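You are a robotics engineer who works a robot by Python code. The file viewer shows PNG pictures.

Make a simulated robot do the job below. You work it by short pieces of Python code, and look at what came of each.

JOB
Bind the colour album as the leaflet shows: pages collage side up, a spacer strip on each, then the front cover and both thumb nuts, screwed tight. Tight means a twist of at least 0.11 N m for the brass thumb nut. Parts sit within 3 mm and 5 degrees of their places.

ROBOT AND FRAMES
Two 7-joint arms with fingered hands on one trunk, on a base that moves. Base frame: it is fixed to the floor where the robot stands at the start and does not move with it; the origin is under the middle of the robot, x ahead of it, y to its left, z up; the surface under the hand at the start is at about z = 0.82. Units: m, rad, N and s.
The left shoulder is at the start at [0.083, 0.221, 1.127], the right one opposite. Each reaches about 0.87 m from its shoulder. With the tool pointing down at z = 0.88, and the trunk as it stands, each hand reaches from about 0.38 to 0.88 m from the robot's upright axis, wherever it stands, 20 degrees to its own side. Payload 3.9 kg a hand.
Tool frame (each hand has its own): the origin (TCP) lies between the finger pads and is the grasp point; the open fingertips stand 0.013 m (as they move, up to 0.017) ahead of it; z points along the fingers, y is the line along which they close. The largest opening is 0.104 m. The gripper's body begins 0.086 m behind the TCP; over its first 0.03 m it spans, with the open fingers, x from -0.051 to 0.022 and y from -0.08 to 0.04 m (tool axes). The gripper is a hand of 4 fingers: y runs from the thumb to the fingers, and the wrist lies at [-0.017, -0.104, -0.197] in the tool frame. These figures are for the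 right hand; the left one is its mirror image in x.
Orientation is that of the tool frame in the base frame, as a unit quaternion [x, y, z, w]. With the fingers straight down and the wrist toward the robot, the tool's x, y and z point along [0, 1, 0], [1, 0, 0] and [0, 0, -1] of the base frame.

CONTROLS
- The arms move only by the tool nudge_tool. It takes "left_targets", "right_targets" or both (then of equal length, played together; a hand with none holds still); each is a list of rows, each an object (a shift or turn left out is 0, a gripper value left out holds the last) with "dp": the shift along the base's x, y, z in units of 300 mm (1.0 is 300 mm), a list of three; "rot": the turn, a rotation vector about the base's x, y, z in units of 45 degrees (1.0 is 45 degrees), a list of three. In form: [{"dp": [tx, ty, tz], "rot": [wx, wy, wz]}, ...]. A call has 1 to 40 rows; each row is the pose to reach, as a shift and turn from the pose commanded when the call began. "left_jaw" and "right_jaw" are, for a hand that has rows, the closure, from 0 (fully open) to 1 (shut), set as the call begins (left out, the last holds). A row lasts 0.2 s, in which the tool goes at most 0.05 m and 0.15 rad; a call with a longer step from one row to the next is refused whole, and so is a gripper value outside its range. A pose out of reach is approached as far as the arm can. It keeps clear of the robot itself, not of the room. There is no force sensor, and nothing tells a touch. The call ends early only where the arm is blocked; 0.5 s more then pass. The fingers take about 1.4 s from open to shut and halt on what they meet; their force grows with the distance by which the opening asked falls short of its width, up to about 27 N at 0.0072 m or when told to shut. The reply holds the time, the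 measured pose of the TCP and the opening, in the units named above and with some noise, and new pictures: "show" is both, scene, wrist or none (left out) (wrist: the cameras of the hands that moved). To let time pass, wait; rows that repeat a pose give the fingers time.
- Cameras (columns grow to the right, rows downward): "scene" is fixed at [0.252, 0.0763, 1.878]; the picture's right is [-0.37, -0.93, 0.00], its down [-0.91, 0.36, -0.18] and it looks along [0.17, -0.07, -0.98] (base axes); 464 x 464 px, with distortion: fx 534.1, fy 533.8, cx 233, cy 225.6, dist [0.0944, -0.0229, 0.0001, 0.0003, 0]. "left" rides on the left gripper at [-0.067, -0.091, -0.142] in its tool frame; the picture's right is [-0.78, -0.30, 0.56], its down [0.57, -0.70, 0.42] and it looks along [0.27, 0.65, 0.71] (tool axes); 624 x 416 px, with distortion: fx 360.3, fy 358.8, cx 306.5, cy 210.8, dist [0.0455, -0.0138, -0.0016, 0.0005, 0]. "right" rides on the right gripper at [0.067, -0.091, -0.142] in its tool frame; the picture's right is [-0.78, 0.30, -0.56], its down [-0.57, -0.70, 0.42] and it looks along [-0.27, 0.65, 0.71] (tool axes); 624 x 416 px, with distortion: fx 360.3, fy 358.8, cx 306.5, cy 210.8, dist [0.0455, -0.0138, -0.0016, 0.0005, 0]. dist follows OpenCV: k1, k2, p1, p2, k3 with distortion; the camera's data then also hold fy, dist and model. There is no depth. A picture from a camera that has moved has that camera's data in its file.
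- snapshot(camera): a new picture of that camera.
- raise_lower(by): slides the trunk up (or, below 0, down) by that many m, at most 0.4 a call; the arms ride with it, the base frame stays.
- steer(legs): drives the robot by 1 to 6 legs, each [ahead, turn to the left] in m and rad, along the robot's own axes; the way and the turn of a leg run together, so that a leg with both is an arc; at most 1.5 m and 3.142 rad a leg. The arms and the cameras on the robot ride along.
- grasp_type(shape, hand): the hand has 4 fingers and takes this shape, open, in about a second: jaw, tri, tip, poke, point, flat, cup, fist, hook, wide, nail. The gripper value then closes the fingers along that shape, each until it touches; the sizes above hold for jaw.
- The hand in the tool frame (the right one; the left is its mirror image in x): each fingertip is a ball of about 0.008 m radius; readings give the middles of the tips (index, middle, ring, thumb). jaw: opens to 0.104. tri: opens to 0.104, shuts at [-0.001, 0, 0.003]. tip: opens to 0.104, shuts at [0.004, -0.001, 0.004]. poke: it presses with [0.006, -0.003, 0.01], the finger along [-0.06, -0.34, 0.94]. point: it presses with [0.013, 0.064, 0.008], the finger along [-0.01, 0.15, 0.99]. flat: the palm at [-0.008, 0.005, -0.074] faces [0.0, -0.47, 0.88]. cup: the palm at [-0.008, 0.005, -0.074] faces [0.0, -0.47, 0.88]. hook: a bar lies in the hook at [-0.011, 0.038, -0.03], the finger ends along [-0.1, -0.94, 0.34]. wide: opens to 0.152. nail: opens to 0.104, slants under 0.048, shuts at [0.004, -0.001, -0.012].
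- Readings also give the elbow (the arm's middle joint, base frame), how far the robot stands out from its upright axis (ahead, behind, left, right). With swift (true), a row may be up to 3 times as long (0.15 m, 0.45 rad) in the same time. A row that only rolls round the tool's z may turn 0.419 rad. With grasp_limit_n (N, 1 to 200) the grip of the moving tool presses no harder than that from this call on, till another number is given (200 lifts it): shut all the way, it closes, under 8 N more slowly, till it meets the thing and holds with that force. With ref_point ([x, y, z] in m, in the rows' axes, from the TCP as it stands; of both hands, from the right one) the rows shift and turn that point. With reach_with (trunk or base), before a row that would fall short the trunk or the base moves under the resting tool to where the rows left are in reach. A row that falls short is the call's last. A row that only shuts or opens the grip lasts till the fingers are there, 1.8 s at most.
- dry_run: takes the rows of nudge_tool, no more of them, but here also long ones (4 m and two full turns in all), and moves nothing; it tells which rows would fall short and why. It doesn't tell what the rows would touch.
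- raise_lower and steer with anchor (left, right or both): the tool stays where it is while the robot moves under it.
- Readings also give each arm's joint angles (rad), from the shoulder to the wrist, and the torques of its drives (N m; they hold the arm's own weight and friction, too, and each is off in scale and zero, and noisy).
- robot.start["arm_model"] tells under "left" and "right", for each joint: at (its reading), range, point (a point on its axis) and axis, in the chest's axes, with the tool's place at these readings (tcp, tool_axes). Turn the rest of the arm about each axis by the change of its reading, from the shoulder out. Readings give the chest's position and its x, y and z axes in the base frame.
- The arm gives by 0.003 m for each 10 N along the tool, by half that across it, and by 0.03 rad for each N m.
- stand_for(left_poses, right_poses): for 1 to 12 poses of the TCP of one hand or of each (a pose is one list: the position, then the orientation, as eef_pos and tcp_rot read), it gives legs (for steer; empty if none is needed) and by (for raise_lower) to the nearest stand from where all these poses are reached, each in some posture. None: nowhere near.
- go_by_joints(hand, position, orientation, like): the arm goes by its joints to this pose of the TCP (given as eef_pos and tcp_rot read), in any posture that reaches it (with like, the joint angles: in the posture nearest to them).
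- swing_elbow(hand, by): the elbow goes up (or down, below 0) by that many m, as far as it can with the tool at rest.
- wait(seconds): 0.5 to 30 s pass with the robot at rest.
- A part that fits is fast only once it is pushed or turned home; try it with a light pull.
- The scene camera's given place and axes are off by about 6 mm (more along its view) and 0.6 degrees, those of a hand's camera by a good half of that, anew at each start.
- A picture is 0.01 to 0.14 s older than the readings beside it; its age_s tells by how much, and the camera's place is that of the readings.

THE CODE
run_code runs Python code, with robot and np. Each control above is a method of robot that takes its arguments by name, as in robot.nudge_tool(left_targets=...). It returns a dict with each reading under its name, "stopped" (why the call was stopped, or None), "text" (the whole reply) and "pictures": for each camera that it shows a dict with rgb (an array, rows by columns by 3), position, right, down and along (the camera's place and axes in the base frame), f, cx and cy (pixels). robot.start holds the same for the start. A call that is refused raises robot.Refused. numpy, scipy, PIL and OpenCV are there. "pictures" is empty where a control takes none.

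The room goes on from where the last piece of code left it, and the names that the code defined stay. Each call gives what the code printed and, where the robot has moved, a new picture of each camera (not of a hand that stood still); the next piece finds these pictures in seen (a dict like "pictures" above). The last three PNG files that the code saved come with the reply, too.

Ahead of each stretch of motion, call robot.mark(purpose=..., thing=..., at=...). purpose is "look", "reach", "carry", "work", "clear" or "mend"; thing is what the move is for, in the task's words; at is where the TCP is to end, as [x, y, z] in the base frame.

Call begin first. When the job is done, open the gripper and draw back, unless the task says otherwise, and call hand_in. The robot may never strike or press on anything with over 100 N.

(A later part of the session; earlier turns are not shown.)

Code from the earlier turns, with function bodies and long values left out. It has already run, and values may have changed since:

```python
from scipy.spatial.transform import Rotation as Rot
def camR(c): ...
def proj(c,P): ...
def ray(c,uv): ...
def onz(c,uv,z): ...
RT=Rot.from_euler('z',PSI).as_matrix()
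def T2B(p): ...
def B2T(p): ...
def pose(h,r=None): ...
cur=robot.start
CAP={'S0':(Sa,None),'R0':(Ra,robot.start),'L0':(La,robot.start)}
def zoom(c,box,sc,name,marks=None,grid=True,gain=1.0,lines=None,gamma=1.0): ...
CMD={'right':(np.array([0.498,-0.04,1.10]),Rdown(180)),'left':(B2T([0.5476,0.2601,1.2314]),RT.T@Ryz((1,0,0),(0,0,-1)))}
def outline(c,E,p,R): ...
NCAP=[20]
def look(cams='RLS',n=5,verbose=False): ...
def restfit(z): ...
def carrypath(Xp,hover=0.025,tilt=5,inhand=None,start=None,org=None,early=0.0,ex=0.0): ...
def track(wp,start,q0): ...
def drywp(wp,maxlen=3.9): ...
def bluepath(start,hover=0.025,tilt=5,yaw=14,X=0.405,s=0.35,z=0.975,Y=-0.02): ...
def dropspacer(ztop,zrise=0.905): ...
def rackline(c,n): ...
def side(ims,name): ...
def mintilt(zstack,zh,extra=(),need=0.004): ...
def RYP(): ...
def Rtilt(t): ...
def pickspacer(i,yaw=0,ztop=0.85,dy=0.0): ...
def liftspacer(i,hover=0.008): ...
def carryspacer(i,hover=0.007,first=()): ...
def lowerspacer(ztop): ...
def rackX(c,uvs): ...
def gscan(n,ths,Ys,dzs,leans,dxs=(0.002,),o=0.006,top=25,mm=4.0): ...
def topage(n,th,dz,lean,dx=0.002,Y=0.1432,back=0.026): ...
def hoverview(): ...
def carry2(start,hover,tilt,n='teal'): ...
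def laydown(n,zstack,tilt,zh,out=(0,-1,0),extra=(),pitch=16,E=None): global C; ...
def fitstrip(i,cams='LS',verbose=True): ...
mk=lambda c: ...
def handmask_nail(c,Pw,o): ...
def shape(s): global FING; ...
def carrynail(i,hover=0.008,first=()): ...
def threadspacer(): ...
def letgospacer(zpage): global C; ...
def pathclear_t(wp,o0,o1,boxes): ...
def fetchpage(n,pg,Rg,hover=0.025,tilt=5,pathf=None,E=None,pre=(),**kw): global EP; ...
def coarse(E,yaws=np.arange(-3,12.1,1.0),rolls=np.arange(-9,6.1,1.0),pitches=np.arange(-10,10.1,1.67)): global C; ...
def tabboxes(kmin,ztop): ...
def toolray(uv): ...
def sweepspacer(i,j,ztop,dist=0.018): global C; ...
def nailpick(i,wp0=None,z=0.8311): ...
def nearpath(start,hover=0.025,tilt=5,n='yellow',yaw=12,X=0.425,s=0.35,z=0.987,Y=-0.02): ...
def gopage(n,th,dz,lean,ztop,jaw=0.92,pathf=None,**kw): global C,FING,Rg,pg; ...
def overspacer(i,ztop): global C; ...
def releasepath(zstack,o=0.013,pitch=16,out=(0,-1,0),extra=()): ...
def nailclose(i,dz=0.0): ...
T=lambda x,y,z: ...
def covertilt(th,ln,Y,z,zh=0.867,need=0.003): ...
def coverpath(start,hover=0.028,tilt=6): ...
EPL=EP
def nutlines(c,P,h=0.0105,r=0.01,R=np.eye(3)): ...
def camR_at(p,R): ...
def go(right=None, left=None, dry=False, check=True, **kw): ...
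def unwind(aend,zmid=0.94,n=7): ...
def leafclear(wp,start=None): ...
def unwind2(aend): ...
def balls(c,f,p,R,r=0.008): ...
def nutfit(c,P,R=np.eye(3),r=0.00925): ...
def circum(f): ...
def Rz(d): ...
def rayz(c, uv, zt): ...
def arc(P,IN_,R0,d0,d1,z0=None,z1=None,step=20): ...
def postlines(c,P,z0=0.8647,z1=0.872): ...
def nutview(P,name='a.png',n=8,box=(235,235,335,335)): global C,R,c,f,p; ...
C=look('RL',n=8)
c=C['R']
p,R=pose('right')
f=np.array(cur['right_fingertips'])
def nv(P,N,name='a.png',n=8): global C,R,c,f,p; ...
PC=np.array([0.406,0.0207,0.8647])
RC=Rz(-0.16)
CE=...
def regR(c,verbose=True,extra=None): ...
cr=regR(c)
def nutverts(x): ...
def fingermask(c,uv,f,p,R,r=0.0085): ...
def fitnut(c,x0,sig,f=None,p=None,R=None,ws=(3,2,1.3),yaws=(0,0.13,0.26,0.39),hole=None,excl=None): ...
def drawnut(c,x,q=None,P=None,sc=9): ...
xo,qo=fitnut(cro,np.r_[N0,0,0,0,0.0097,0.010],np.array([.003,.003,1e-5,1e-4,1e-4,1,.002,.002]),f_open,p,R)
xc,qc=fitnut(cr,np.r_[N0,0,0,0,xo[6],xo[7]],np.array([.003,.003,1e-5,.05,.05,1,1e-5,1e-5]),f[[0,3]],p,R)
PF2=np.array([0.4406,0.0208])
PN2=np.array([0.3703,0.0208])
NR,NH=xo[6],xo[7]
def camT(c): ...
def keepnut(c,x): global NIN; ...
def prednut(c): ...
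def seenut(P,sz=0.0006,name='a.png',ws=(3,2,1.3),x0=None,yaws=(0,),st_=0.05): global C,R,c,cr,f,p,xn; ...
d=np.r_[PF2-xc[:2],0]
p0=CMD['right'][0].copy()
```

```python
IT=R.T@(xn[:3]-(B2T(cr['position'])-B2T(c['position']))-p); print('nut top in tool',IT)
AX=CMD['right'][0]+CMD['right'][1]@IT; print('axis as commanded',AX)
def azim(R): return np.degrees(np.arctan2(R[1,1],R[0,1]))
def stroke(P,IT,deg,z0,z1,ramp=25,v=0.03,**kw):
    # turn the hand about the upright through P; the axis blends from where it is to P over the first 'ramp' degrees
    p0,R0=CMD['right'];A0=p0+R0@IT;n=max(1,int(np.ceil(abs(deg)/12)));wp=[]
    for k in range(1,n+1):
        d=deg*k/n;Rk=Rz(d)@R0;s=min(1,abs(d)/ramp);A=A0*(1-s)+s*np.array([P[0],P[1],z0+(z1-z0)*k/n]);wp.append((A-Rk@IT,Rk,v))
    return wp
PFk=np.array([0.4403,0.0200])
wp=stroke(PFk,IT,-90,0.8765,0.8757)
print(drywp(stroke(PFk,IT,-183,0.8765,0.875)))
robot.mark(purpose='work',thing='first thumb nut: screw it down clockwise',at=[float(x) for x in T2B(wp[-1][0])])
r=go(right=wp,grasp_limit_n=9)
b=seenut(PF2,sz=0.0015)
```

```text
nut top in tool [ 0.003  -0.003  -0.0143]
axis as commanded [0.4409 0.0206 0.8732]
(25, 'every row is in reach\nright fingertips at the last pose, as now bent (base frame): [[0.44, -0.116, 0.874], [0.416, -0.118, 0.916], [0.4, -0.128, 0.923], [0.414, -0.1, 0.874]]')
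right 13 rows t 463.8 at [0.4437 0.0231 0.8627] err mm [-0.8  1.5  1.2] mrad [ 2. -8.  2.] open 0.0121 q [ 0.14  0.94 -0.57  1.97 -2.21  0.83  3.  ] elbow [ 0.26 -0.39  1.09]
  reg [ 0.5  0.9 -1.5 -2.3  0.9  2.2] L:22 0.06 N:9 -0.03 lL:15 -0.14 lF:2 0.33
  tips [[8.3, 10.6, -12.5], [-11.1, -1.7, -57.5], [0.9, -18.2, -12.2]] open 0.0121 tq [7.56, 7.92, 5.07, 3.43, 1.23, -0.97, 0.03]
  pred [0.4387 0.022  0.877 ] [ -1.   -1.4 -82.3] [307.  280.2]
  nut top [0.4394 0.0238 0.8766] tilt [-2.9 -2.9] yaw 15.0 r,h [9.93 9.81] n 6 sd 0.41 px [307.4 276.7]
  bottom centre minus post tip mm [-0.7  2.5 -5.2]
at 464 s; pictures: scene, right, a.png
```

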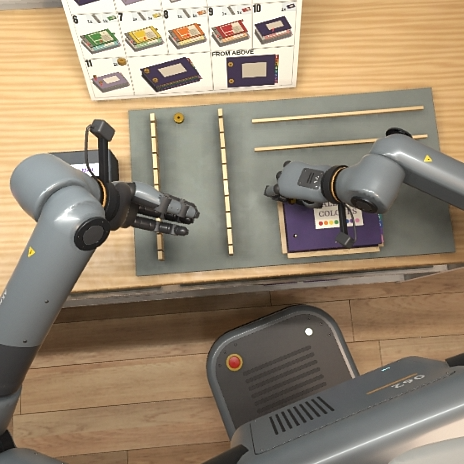

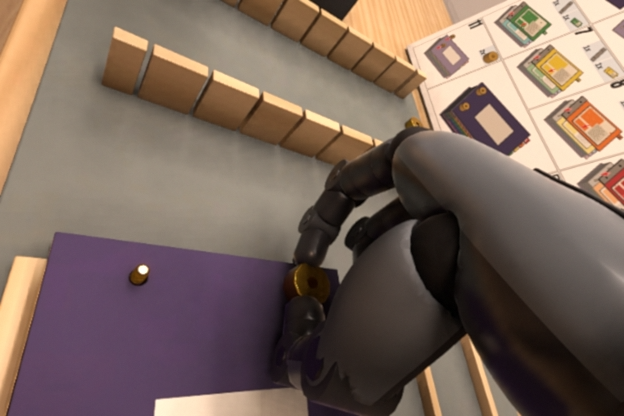

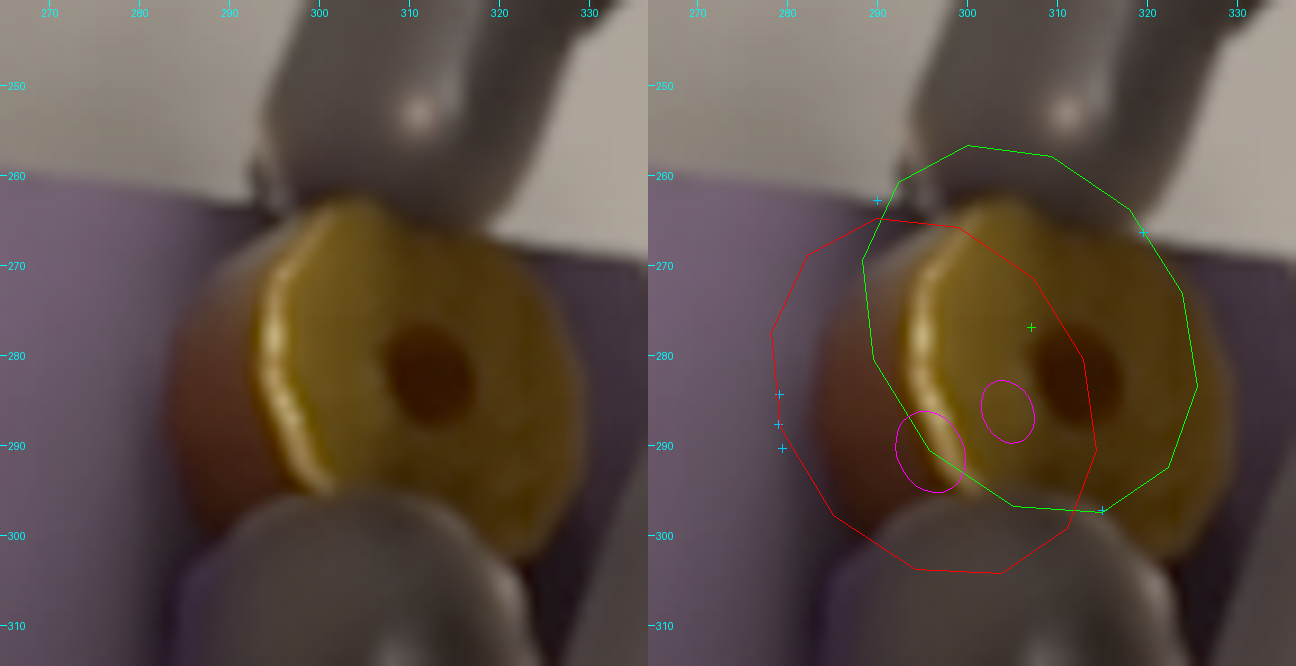

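```python
def onaxis(c,uv,P):
    o=B2T(c['position']);d=B2T(ray(c,uv)[0]);s=((np.array(P[:2])-o[:2])@d[:2])/(d[:2]@d[:2]);Q=o+s*d
    return Q[2],np.round((Q[:2]-P[:2])*1e3,1)
print(onaxis(cr,(312.3,282.3),PF2),onaxis(c,(312.3,282.3),PF2))
z,_=onaxis(cr,(312.3,282.3),PF2)
x0=np.r_[B2T(onz(cr,(312.3,282.3),z)[0]),0,0,xn[5],NR,NH]
xn,q=fitnut(cr,x0,np.array([.001,.001,1e-4,1e-3,1e-3,0.3,1e-5,1e-5]),f[[0,3]],p,R,ws=(2,1.3))
u=proj(cr,T2B(np.array([[PN2[0],PN2[1],0.868]])))[0]
side([drawnut(cr,xn,q,PF2),zoom(cr,(u[0]-20,u[1]-20,u[0]+20,u[1]+20),14,None,gamma=0.6,lines=postlines(cr,PN2))],'a.png')
zoom(cr,(0,200,460,416),3,'b.png',gamma=0.6,lines=outline(cr,EPL,PC,RC))
print(cur['text'])
```

```text
(np.float64(0.8782478348005253), array([ 0., -0.])) (np.float64(0.8784870382463945), array([-0.7,  1.5]))
  nut top [0.4406 0.0209 0.8783] tilt [0. 0.] yaw 0.5 r,h [9.93 9.81] n 22 sd 0.36 px [312.4 282.1]
t: 463.8
left_eef_pos: [0.4286, 0.083, 1.0752]
left_tcp_rot: [0.298, 0.768, -0.556, -0.107]
left_opening: 0.0059
left_shape: jaw
left_fingertips: [[-0.008, 0.0094, 0.004], [0.0115, 0.0109, 0.0037], [0.0305, 0.0109, 0.001], [0.0002, -0.01, 0.0029]]
left_joint angles: [0.522, 1.0, -0.407, 2.175, 1.73, -1.595, 1.943]
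left_joint torques: [14.27, 7.9, 12.01, 3.15, -0.31, 0.4, -0.1]
left_elbow: [0.2177, 0.4478, 1.152]
right_eef_pos: [0.4309, -0.1082, 0.8627]
right_tcp_rot: [0.374, 0.927, 0.011, 0.008]
right_opening: 0.0121
right_shape: nail
right_fingertips: [[0.0083, 0.0106, -0.0125], [-0.0111, -0.0017, -0.0575], [-0.0301, -0.0049, -0.0641], [0.0009, -0.0182, -0.0122]]
right_joint angles: [0.14, 0.941, -0.569, 1.97, -2.208, 0.834, 2.995]
right_joint torques: [7.56, 7.92, 5.07, 3.43, 1.23, -0.97, 0.03]
right_elbow: [0.1304, -0.4468, 1.0931]
right joints allow a turn about the tool's z of: [0.349, -6.283]
trunk travel left (down, up): [-0.725, 0.215]
robot x, y, heading: [0.0017, -0.0023, -0.002]
stands out: [0.548, 0.235, 0.526, 0.525]
chest position: [-0.0011, 0.0001, 1.271]
chest axes: [[1.0, 0.0004, 0.0005], [-0.0004, 1.0, -0.0006], [-0.0005, 0.0006, 1.0]]
at 464 s; pictures: a.png, b.png
```

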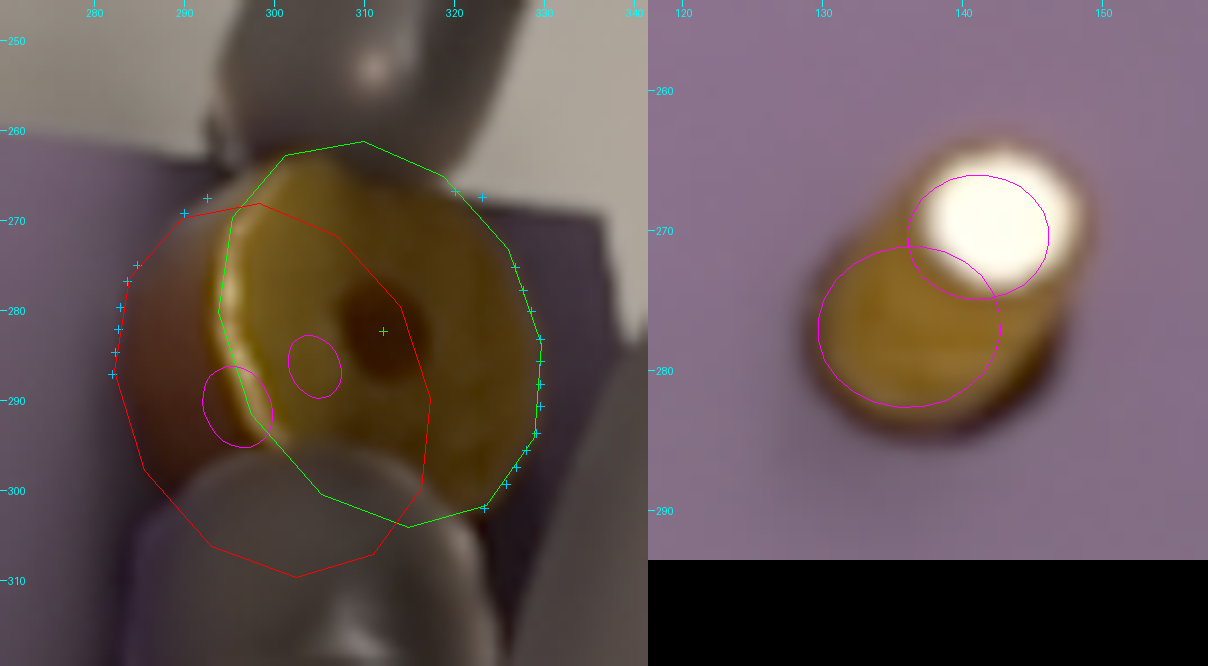

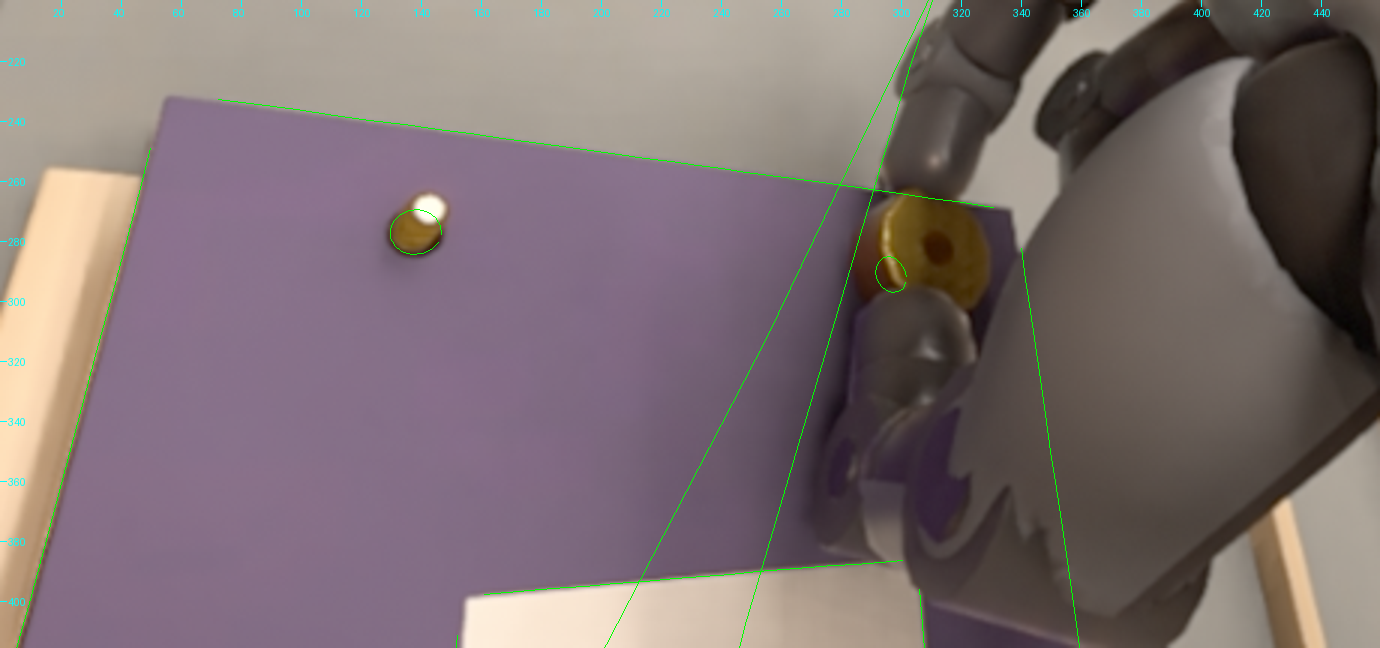

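```python
IT=np.array([0.0036,-0.003,-0.0143])
Pk=np.array([0.4415,0.0200])
print(azim(CMD['right'][1]))
wp=stroke(Pk,IT,172,0.8775,0.8775)
print(drywp(wp))
wp=[(CMD['right'][0]+[0,0,0.0012],None,0.0006)]+wp
r=go(right=wp,right_jaw=0.69)
def seeon(P,z,name='a.png',uv=None):
    global C,c,p,R,f,cr,xn
    C=look('R',n=8); c=C['R']; p,R=pose('right'); f=np.array(cur['right_fingertips']); cr=regR(c)
    print('  a',round(azim(R)%360,1),'tips',np.round(f[[0,1,3]]*1e3,1).tolist(),'open',cur['right_opening'],'tq',cur['right_joint torques'])
    x0=np.r_[P[0],P[1],z,0,0,0,NR,NH]
    xn,q=fitnut(cr,x0,np.array([.0003,.0003,.002,1e-3,1e-3,0.3,1e-5,1e-5]),f[[0,3]] if cur['right_shape']=='nail' else f[[0,1,3]],p,R,ws=(3,2,1.3))
    dcam=B2T(cr['position'])-B2T(c['position']); it=R.T@(xn[:3]-dcam-p); pc,Rc=CMD['right']
    print('  nut top in tool mm',np.round(it*1e3,1),' axis in command terms',np.round(pc+Rc@it,4))
    u=proj(cr,T2B(xn[None,:3]))[0]
    side([zoom(cr,(u[0]-42,u[1]-36,u[0]+30,u[1]+38),9,None,gamma=0.6),drawnut(cr,xn,q,P)],name); return it
it=seeon(PF2,0.8783)
```

```text
63.000000000000014
(24, 'every row is in reach\nright fingertips at the last pose, as now bent (base frame): [[0.42, -0.121, 0.876], [0.419, -0.098, 0.921], [0.41, -0.081, 0.928], [0.438, -0.098, 0.876]]')
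right 26 rows t 470.3 at [0.4363 0.0197 0.8644] err mm [-0.4  0.3  1.1] mrad [ 2.  5. -0.] open 0.0329 q [ 1.15  0.6  -1.5   1.31 -1.58  1.8   0.29] elbow [ 0.42 -0.19  1.19]
  reg [-1.  -1.5 -0.7  0.8  1.6  3.6] L:3 -1.17 F:30 -0.12 N:8 0.42 R:30 -0.63 lL:4 0.71 lR:16 0.25 lF:16 0.04 lN:9 0.02
  a 235.0 tips [[9.0, 23.9, -11.8], [-11.0, -3.3, -46.0], [1.0, -25.0, -13.0]] open 0.0329 tq [14.03, 5.52, 5.64, -0.26, 1.17, 0.86, -0.04]
  nut top [0.4405 0.0207 0.879 ] tilt [-0. -0.] yaw 2.4 r,h [9.93 9.81] n 53 sd 0.44 px [312.3 284.8]
  nut top in tool mm [  1.   -3.2 -14.1]  axis in command terms [0.4395 0.0217 0.8773]
at 470 s; pictures: scene, right, a.png
```

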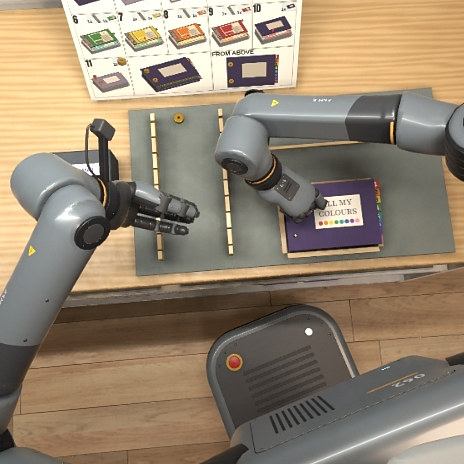

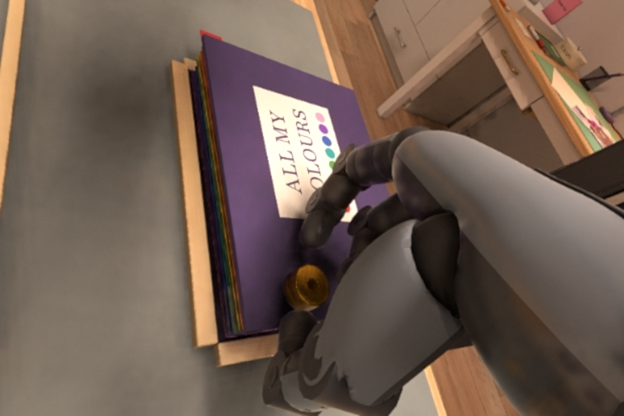

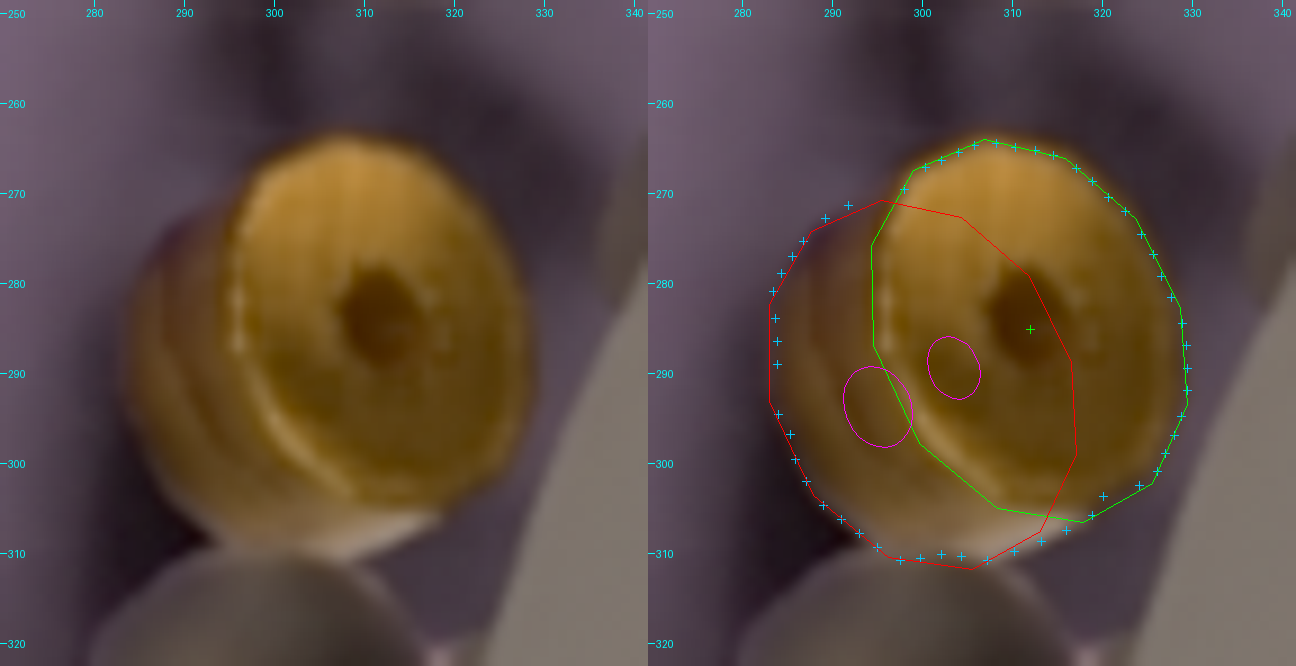

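```python
IT=np.array([0.0043,-0.003,-0.015])
def centre(P,z,**kw):
    R0=CMD['right'][1]; return go(right=[(np.array([P[0],P[1],z])-R0@IT,None,0.003)],**kw)
r=centre((0.4405,0.0212),0.8762,right_jaw=1.0,grasp_limit_n=9,hold=2)
print(np.round(np.array(cur['right_fingertips'])[[0,3]]*1e3,1))
wp=stroke((0.4410,0.0200),IT,-170,0.8762,0.8752,ramp=50)
r=go(right=wp)
it=seeon(PF2,0.8775)
```

```text
right 5 rows t 472.4 at [0.4355 0.0205 0.8636] err mm [ 0.4 -0.4  2.3] mrad [ 1.  3. -5.] open 0.0137 q [ 1.14  0.6  -1.5   1.31 -1.58  1.8   0.3 ] elbow [ 0.43 -0.19  1.19]
[[  7.4  11.7 -11.9]
 [  0.8 -18.2 -12.3]]
right 23 rows t 477.6 at [0.4444 0.0242 0.8637] err mm [-1.9  3.   3.4] mrad [ 4. -1. -5.] open 0.0129 q [ 0.21  1.   -0.66  1.95 -2.14  0.78  3.  ] elbow [ 0.27 -0.39  1.11]
  reg [-0.1  0.1 -0.8 -1.7  0.6  2. ] L:22 -0.03 N:9 0.07 lL:15 0.01
  a 64.7 tips [[7.5, 11.1, -11.4], [-10.5, -1.5, -56.8], [-0.4, -18.8, -12.9]] open 0.0129 tq [7.48, 9.54, 5.74, 1.6, 0.28, -0.65, -0.07]
  nut top [0.44   0.0205 0.8787] tilt [0. 0.] yaw 11.8 r,h [9.94 9.81] n 30 sd 0.24 px [311.1 283.1]
  nut top in tool mm [  2.2  -4.2 -14.7]  axis in command terms [0.4424 0.018  0.8748]
at 478 s; pictures: scene, right, a.png
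```

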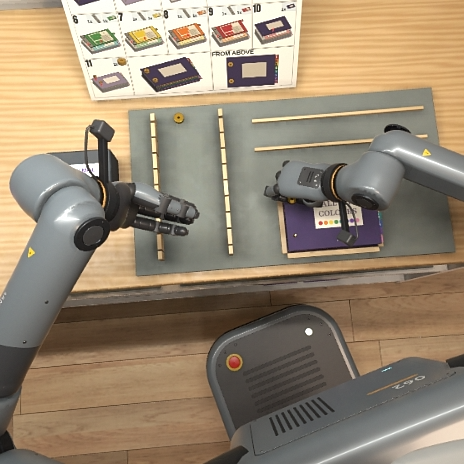

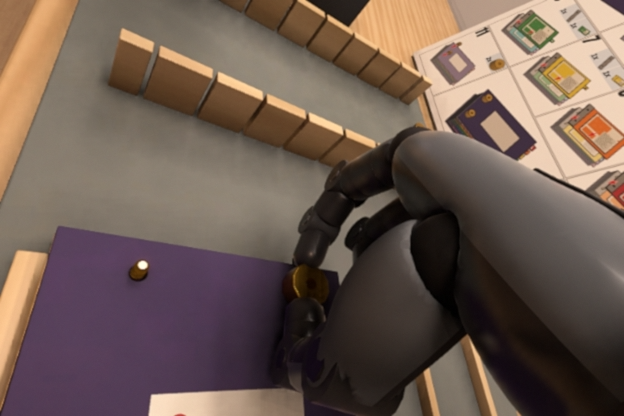

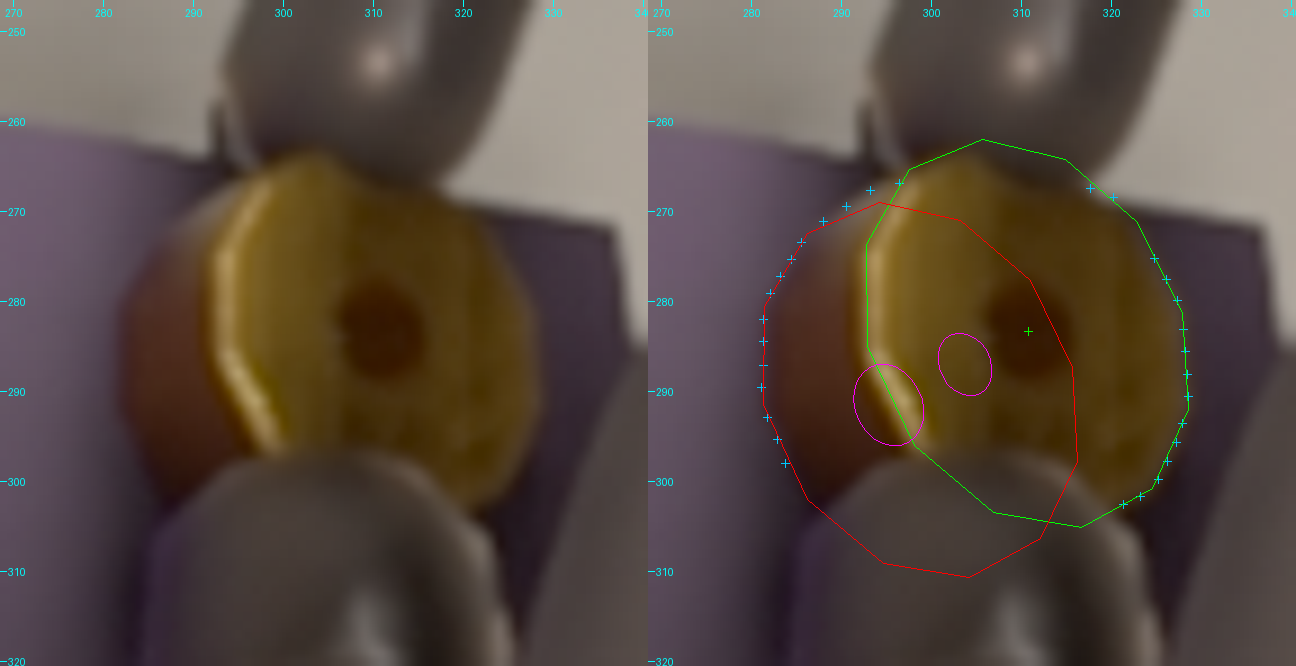

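```python
print('before',onaxis(cr,proj(cr,T2B(xn[None,:3]))[0],PF2),'hand z by camera',p[2]+(B2T(cr['position'])-B2T(c['position']))[2])
p0=CMD['right'][0].copy()
r=go(right=[(np.array([p0[0],p0[1],0.8672]),None,0.004)],hold=1)
it=seeon(PF2,0.879)
print('after',onaxis(cr,proj(cr,T2B(xn[None,:3]))[0],PF2),'hand z by camera',p[2]+(B2T(cr['position'])-B2T(c['position']))[2])
```

```text
before (np.float64(0.8779781868449228), array([-0.,  0.])) hand z by camera 0.8641872664012046
right 4 rows t 478.6 at [0.4449 0.021  0.8668] err mm [-1.4 -0.2 -0.4] mrad [ 0. -2. -4.] open 0.0116 q [ 0.15  0.95 -0.57  1.96 -2.16  0.83  2.95] elbow [ 0.26 -0.39  1.1 ]
  reg [-1.6  0.9  0.5 -0.5 -0.9 -0.4] L:23 -0.13 N:9 0.09 lL:16 0.02 lF:2 0.02
  a 64.8 tips [[7.9, 11.7, -11.1], [-10.5, -1.5, -56.8], [0.0, -17.7, -13.6]] open 0.0116 tq [9.2, 8.25, 6.12, 3.91, 1.67, -1.16, 0.08]
  nut top [0.4405 0.0203 0.8788] tilt [-0.  0.] yaw 12.0 r,h [9.93 9.81] n 25 sd 0.15 px [309.1 283. ]
  nut top in tool mm [  3.   -1.4 -13.7]  axis in command terms [0.4428 0.0209 0.8808]
after (np.float64(0.8783871813913834), array([ 0.2, -0.3])) hand z by camera 0.8651819307773656
at 479 s; pictures: scene, right, a.png
```

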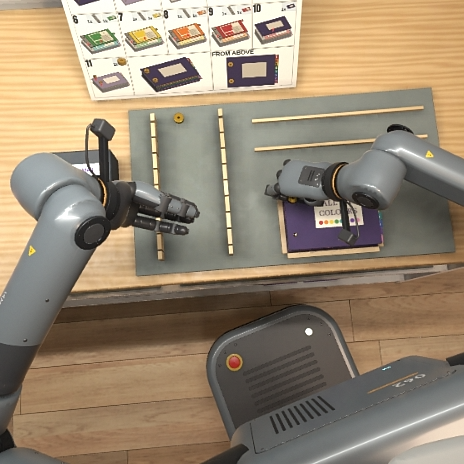

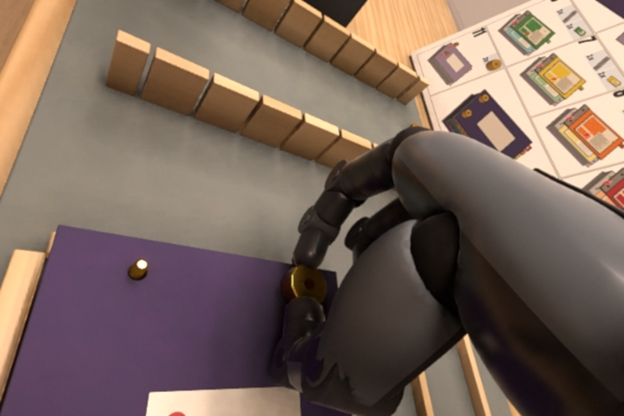

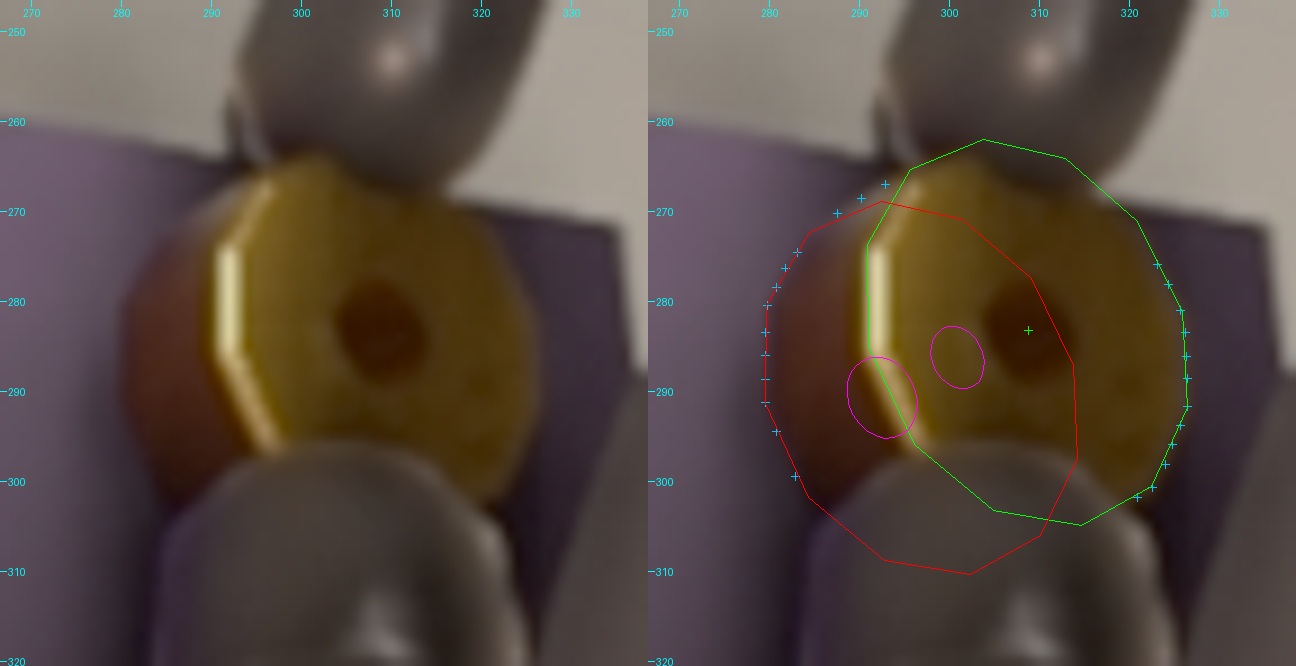

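```python
r=go(right=[(CMD['right'][0]+[0,0,0.002],None,0.004)],hold=1)
it=seeon(PF2,0.879)
print('after',onaxis(cr,proj(cr,T2B(xn[None,:3]))[0],PF2),'hand z by camera',p[2]+(B2T(cr['position'])-B2T(c['position']))[2])
```

```text
right 3 rows t 479.4 at [0.4457 0.0222 0.8683] err mm [-0.6  1.  -0.9] mrad [ 2. -1. -4.] open 0.0115 q [ 0.11  0.9  -0.52  1.96 -2.18  0.88  2.91] elbow [ 0.25 -0.38  1.08]
  reg [-2.4  1.   1.6 -1.3 -1.2 -0.8] L:23 -0.46 N:9 0.25 lL:16 0.05 lF:2 0.35
  a 64.8 tips [[7.9, 11.7, -11.1], [-10.5, -1.5, -56.8], [0.0, -17.7, -13.6]] open 0.0115 tq [8.88, 6.27, 6.13, 3.66, 1.53, -1.53, -0.01]
  nut top [0.4405 0.0202 0.879 ] tilt [ 0. -0.] yaw 10.5 r,h [9.93 9.81] n 28 sd 0.25 px [308.6 283.3]
  nut top in tool mm [  3.   -3.3 -13.6]  axis in command terms [0.442  0.0192 0.8828]
after (np.float64(0.8785124478501951), array([ 0.2, -0.4])) hand z by camera 0.86538567784453
at 479 s; pictures: scene, a.png
```

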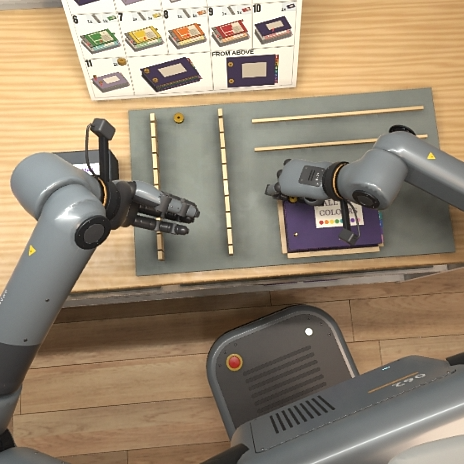

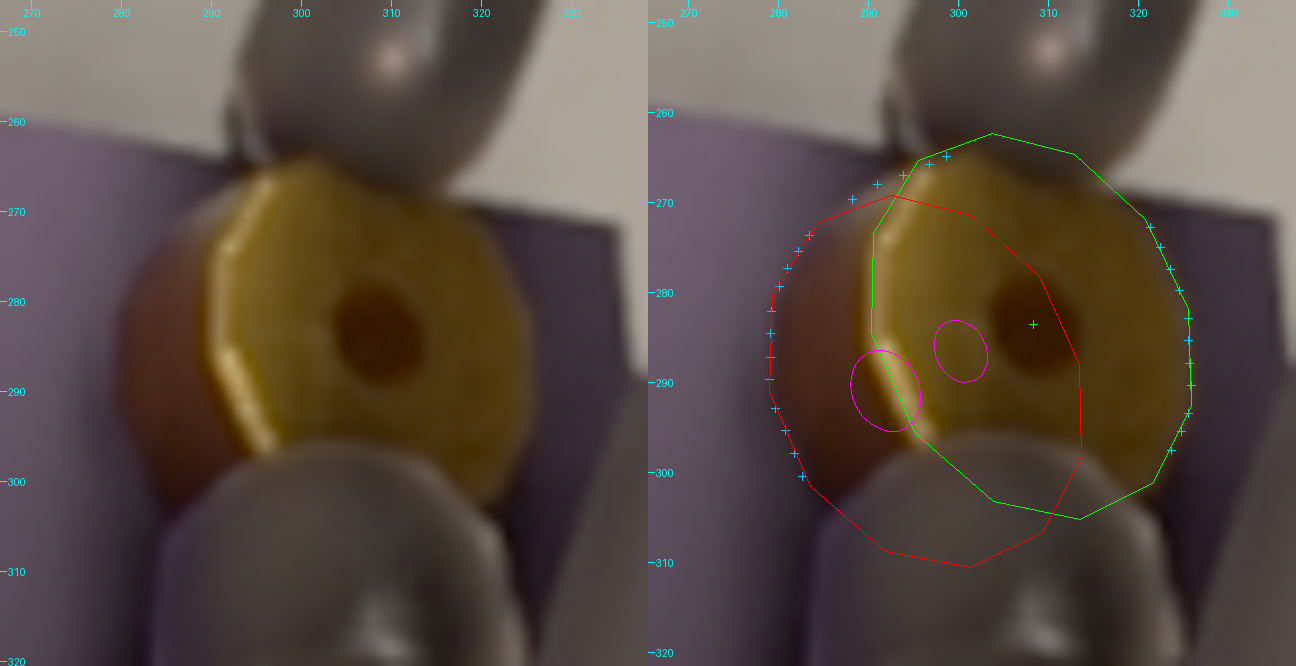

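```python
HIST=[]
def cycle(P2,Pk0,Pk1,zt,lim=9,a0=243,a1=62,dz=0.0004,name='a.png',zmin=0.8590):
    R0=CMD['right'][1];a=azim(R0)%360
    if a>300:a-=360
    zg=max(zt-0.0158,zmin);zr=max(zg,0.8612)
    back=stroke(Pk0,IT,a0-a,zr+0.015,zr+0.015,ramp=60,v=0.031)
    last=back[-1];back[-1]=(last[0]+[0,0,zg-zr],last[1],last[2])
    go(right=[(CMD['right'][0]+[0,0,0.0006],None,0.0004)]+back,right_jaw=0.69,quiet=True)
    go(right=[(CMD['right'][0],None,0.02)],right_jaw=1.0,grasp_limit_n=lim,quiet=True)
    print('  grip',np.round(np.array(cur['right_fingertips'])[[0,3]]*1e3,1).tolist(),np.round(pose('right')[0],4))
    go(right=stroke(Pk1,IT,a1-a0,zg+0.015,max(zg-dz,zmin)+0.015,ramp=80))
    y0=np.degrees(xn[5]);it=seeon(P2,zt-dz,name);z,e=onaxis(cr,proj(cr,T2B(xn[None,:3]))[0],P2)
    lag=(np.degrees(xn[5])-(y0+a1-a0)+15)%30-15
    print('  top on axis %.4f'%z,e,'lag mod 30: %.1f'%lag);HIST.append((cur['t'],z,lag));return z
go(right=[(np.array([*CMD['right'][0][:2],0.8625]),None,0.004)],quiet=True)
z=cycle(PF2,(0.4405,0.0212),(0.4411,0.0198),0.8780)
```

```text
grip [[8.0, 12.3, -11.2], [0.6, -18.1, -13.9]] [0.4332 0.0218 0.8627]
right 25 rows t 494.3 at [0.4458 0.0224 0.8627] err mm [-0.7  1.7  0.8] mrad [ 1. -0. -2.] open 0.0127 q [ 0.12  0.91 -0.54  1.96 -2.23  0.86  3.  ] elbow [ 0.25 -0.38  1.09]
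  reg [ 1.1  0.6 -0.6 -2.1  1.4  1.9] L:22 -0.05 N:8 0.01 lL:14 -0.04 lF:2 0.11
  a 61.9 tips [[7.7, 11.2, -11.6], [-11.0, -3.3, -57.2], [1.0, -18.0, -13.2]] open 0.0127 tq [7.54, 7.16, 5.23, 3.19, 1.32, -0.87, 0.01]
  nut top [0.4401 0.0207 0.8783] tilt [0. 0.] yaw 10.6 r,h [9.93 9.81] n 27 sd 0.23 px [306.9 280.1]
  nut top in tool mm [  5.2  -3.4 -14.9]  axis in command terms [0.4401 0.0199 0.8767]
  top on axis 0.8777 [-0.   0.1] lag mod 30: 1.1
at 494 s; pictures: scene, right, a.png
```

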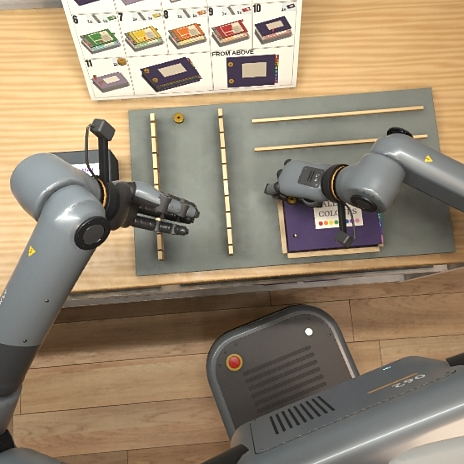

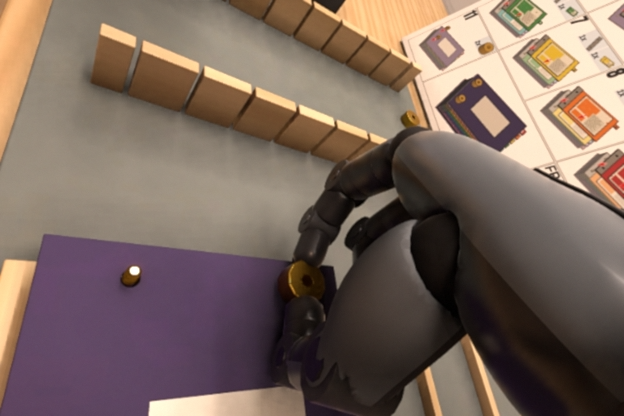

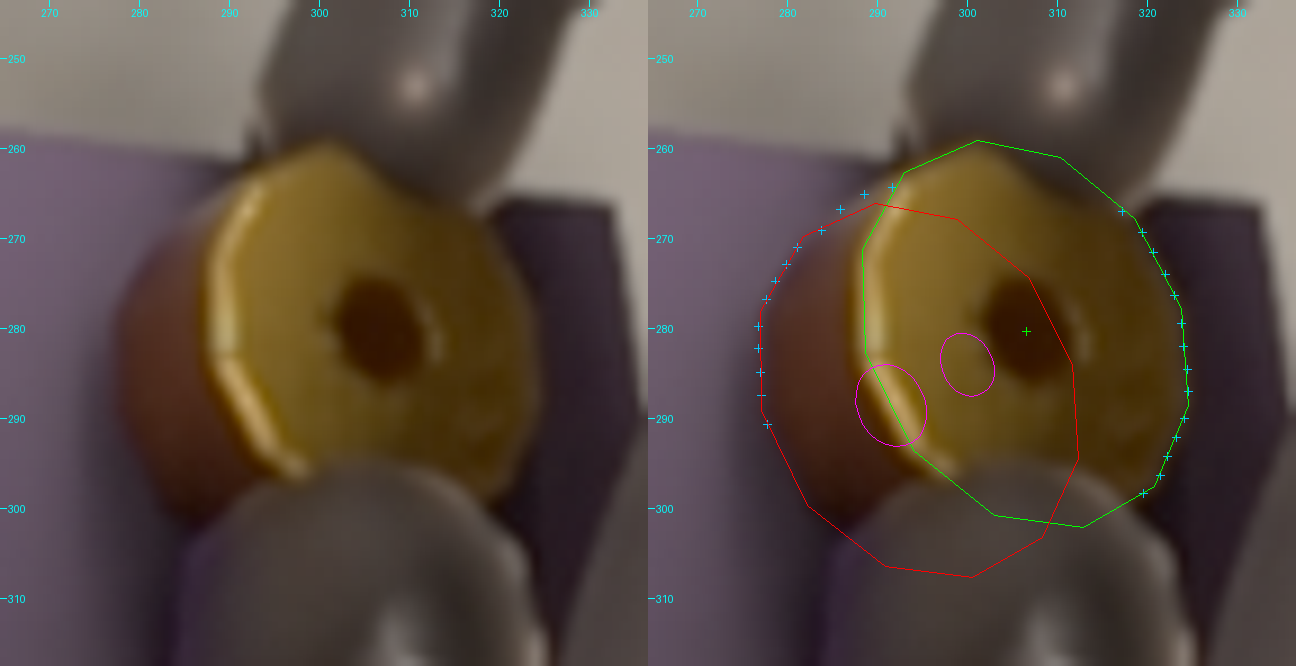

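```python
z=cycle(PF2,(0.4405,0.0212),(0.4408,0.0198),0.8777,a0=250,a1=55)
```

```text
grip [[8.1, 11.9, -12.3], [0.3, -16.7, -14.7]] [0.4354 0.0205 0.8618]
right 27 rows t 508.6 at [0.4456 0.0225 0.8628] err mm [-0.7  2.4  1.2] mrad [-2. -7.  2.] open 0.0121 q [-0.04  0.71 -0.37  2.01 -2.42  0.99  3.  ] elbow [ 0.2  -0.36  1.04]
  reg [ 0.   0.9 -1.3 -2.   0.4  1. ] L:23 -0.13 N:8 0.06 lL:10 -0.01
  a 55.1 tips [[9.2, 11.1, -11.9], [-11.1, -2.0, -58.0], [0.5, -18.5, -13.5]] open 0.0121 tq [6.96, 5.07, 4.07, 3.84, 1.0, -0.75, 0.01]
  nut top [0.44   0.0207 0.878 ] tilt [0. 0.] yaw 26.4 r,h [9.94 9.81] n 29 sd 0.21 px [309.5 280.8]
  nut top in tool mm [  3.6  -2.8 -14.7]  axis in command terms [0.4415 0.0196 0.8762]
  top on axis 0.8773 [-0.   0.1] lag mod 30: 0.8
at 509 s; pictures: scene, right, a.png
```

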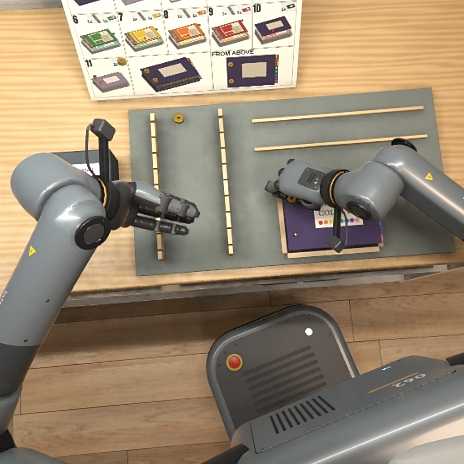

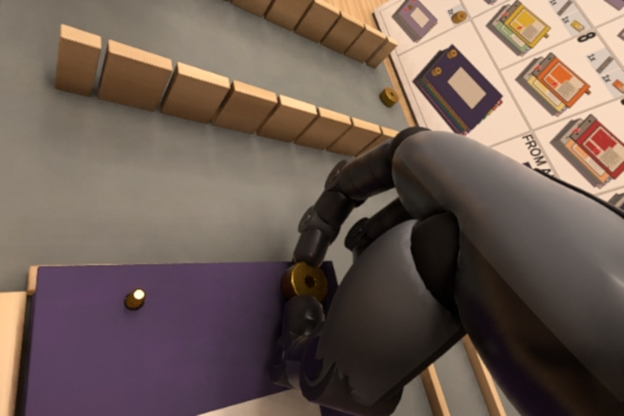

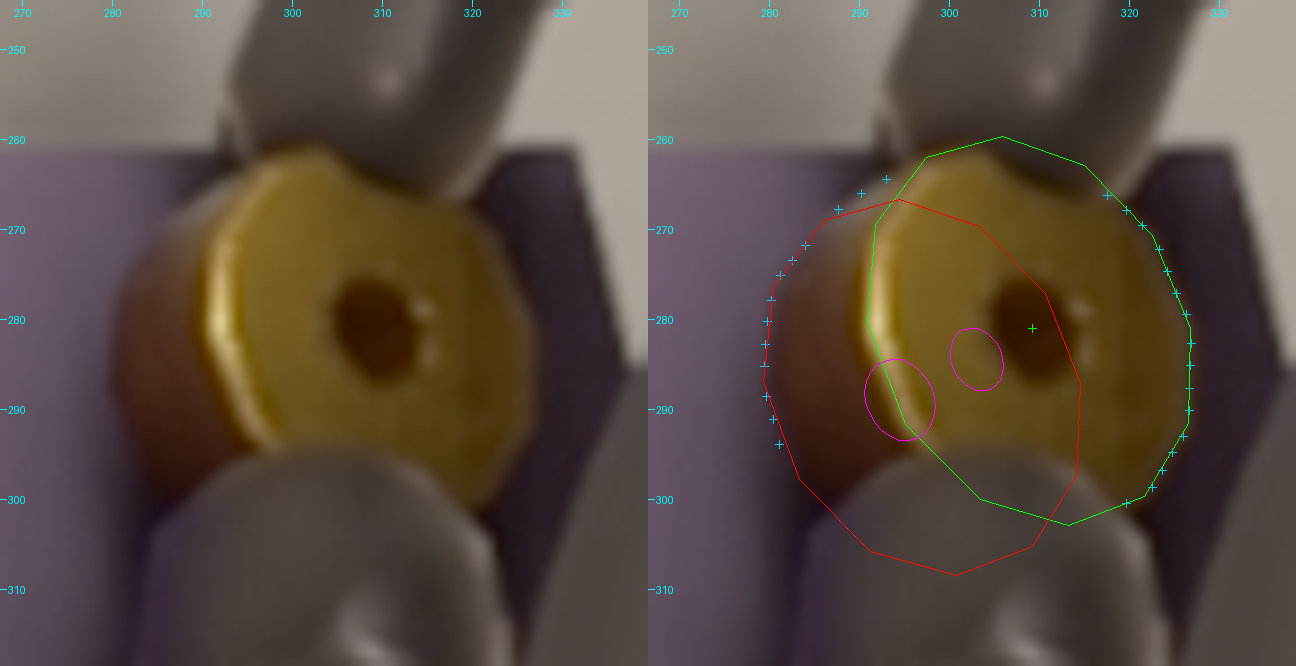

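```python
for i in range(3):
    z=cycle(PF2,(0.4405,0.0212),(0.4410,0.0196),z,a0=252,a1=57)
    if abs(HIST[-1][2])>4: break
```

```text
grip [[8.5, 11.6, -11.6], [1.2, -18.6, -13.0]] [0.4347 0.021  0.8624]
right 27 rows t 523.5 at [0.4463 0.0225 0.8619] err mm [-0.1  2.4  0.7] mrad [ 3. -2.  0.] open 0.0121 q [ 0.    0.77 -0.41  2.   -2.36  0.95  3.  ] elbow [ 0.22 -0.37  1.06]
  reg [ 1.   0.5 -1.4 -1.3  0.7  1. ] L:23 0.05 lL:13 -0.01
  a 57.0 tips [[8.6, 10.9, -11.5], [-10.7, -3.0, -57.3], [0.2, -17.9, -13.2]] open 0.0121 tq [6.17, 6.76, 4.56, 3.52, 0.98, -0.42, -0.07]
  nut top [0.4398 0.0212 0.8756] tilt [0. 0.] yaw 27.2 r,h [9.93 9.81] n 28 sd 0.59 px [307.3 280.4]
  nut top in tool mm [  5.4  -3.2 -12.5]  axis in command terms [0.44   0.02   0.8736]
  top on axis 0.8749 [-0.3  0.6] lag mod 30: -14.2
at 523 s; pictures: scene, a.png
```

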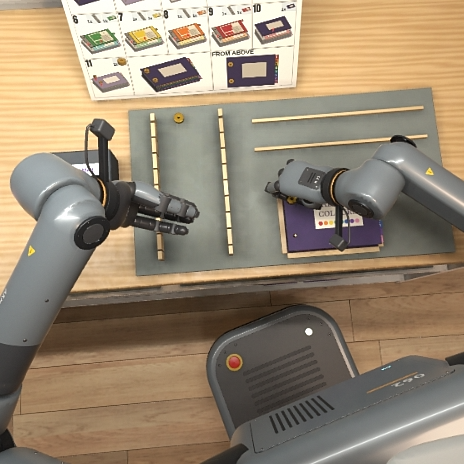

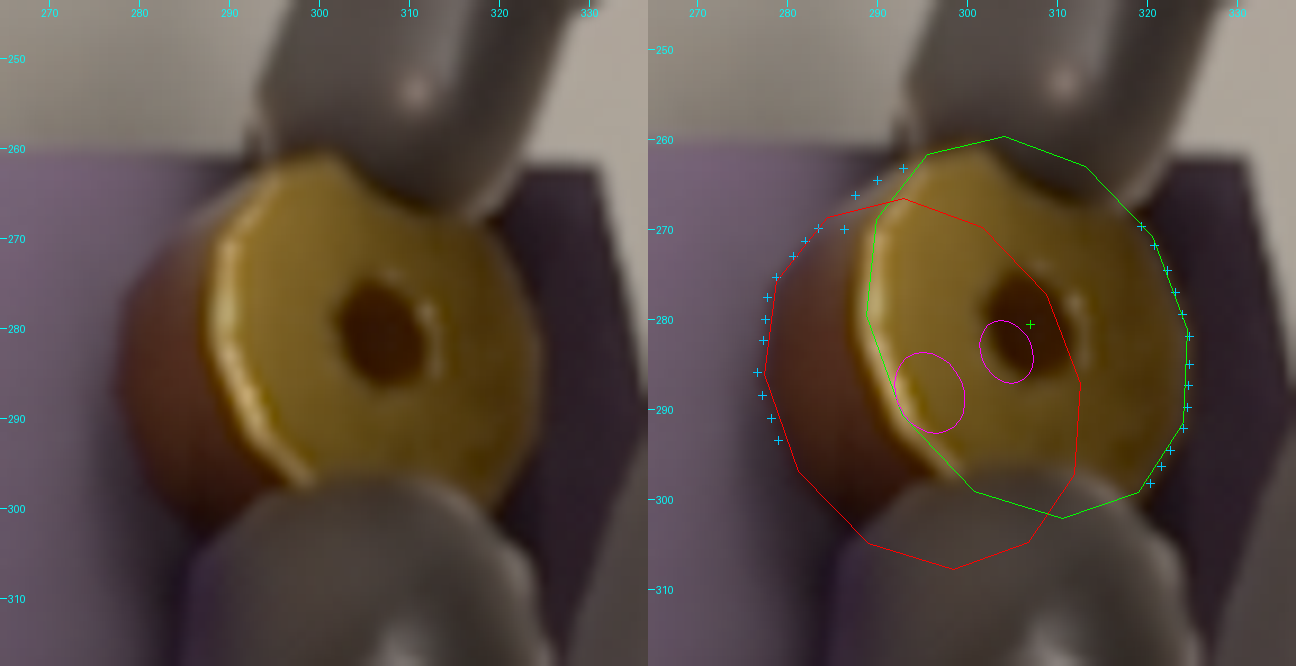

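```python
zoom(cr,(0,220,380,416),4,'b.png',gamma=0.6,lines=[(proj(cr,T2B(CE[0][CE[2]==k])),(0,255,0)) for k in('L','N')]+postlines(cr,PN2))
print(NCAP,[k for k in CAP if k[0]=='R'][-12:])
```

```text
[170] ['R159', 'R160', 'R161', 'R162', 'R163', 'R164', 'R165', 'R166', 'R167', 'R168', 'R169', 'R170']
at 523 s; pictures: b.png
```

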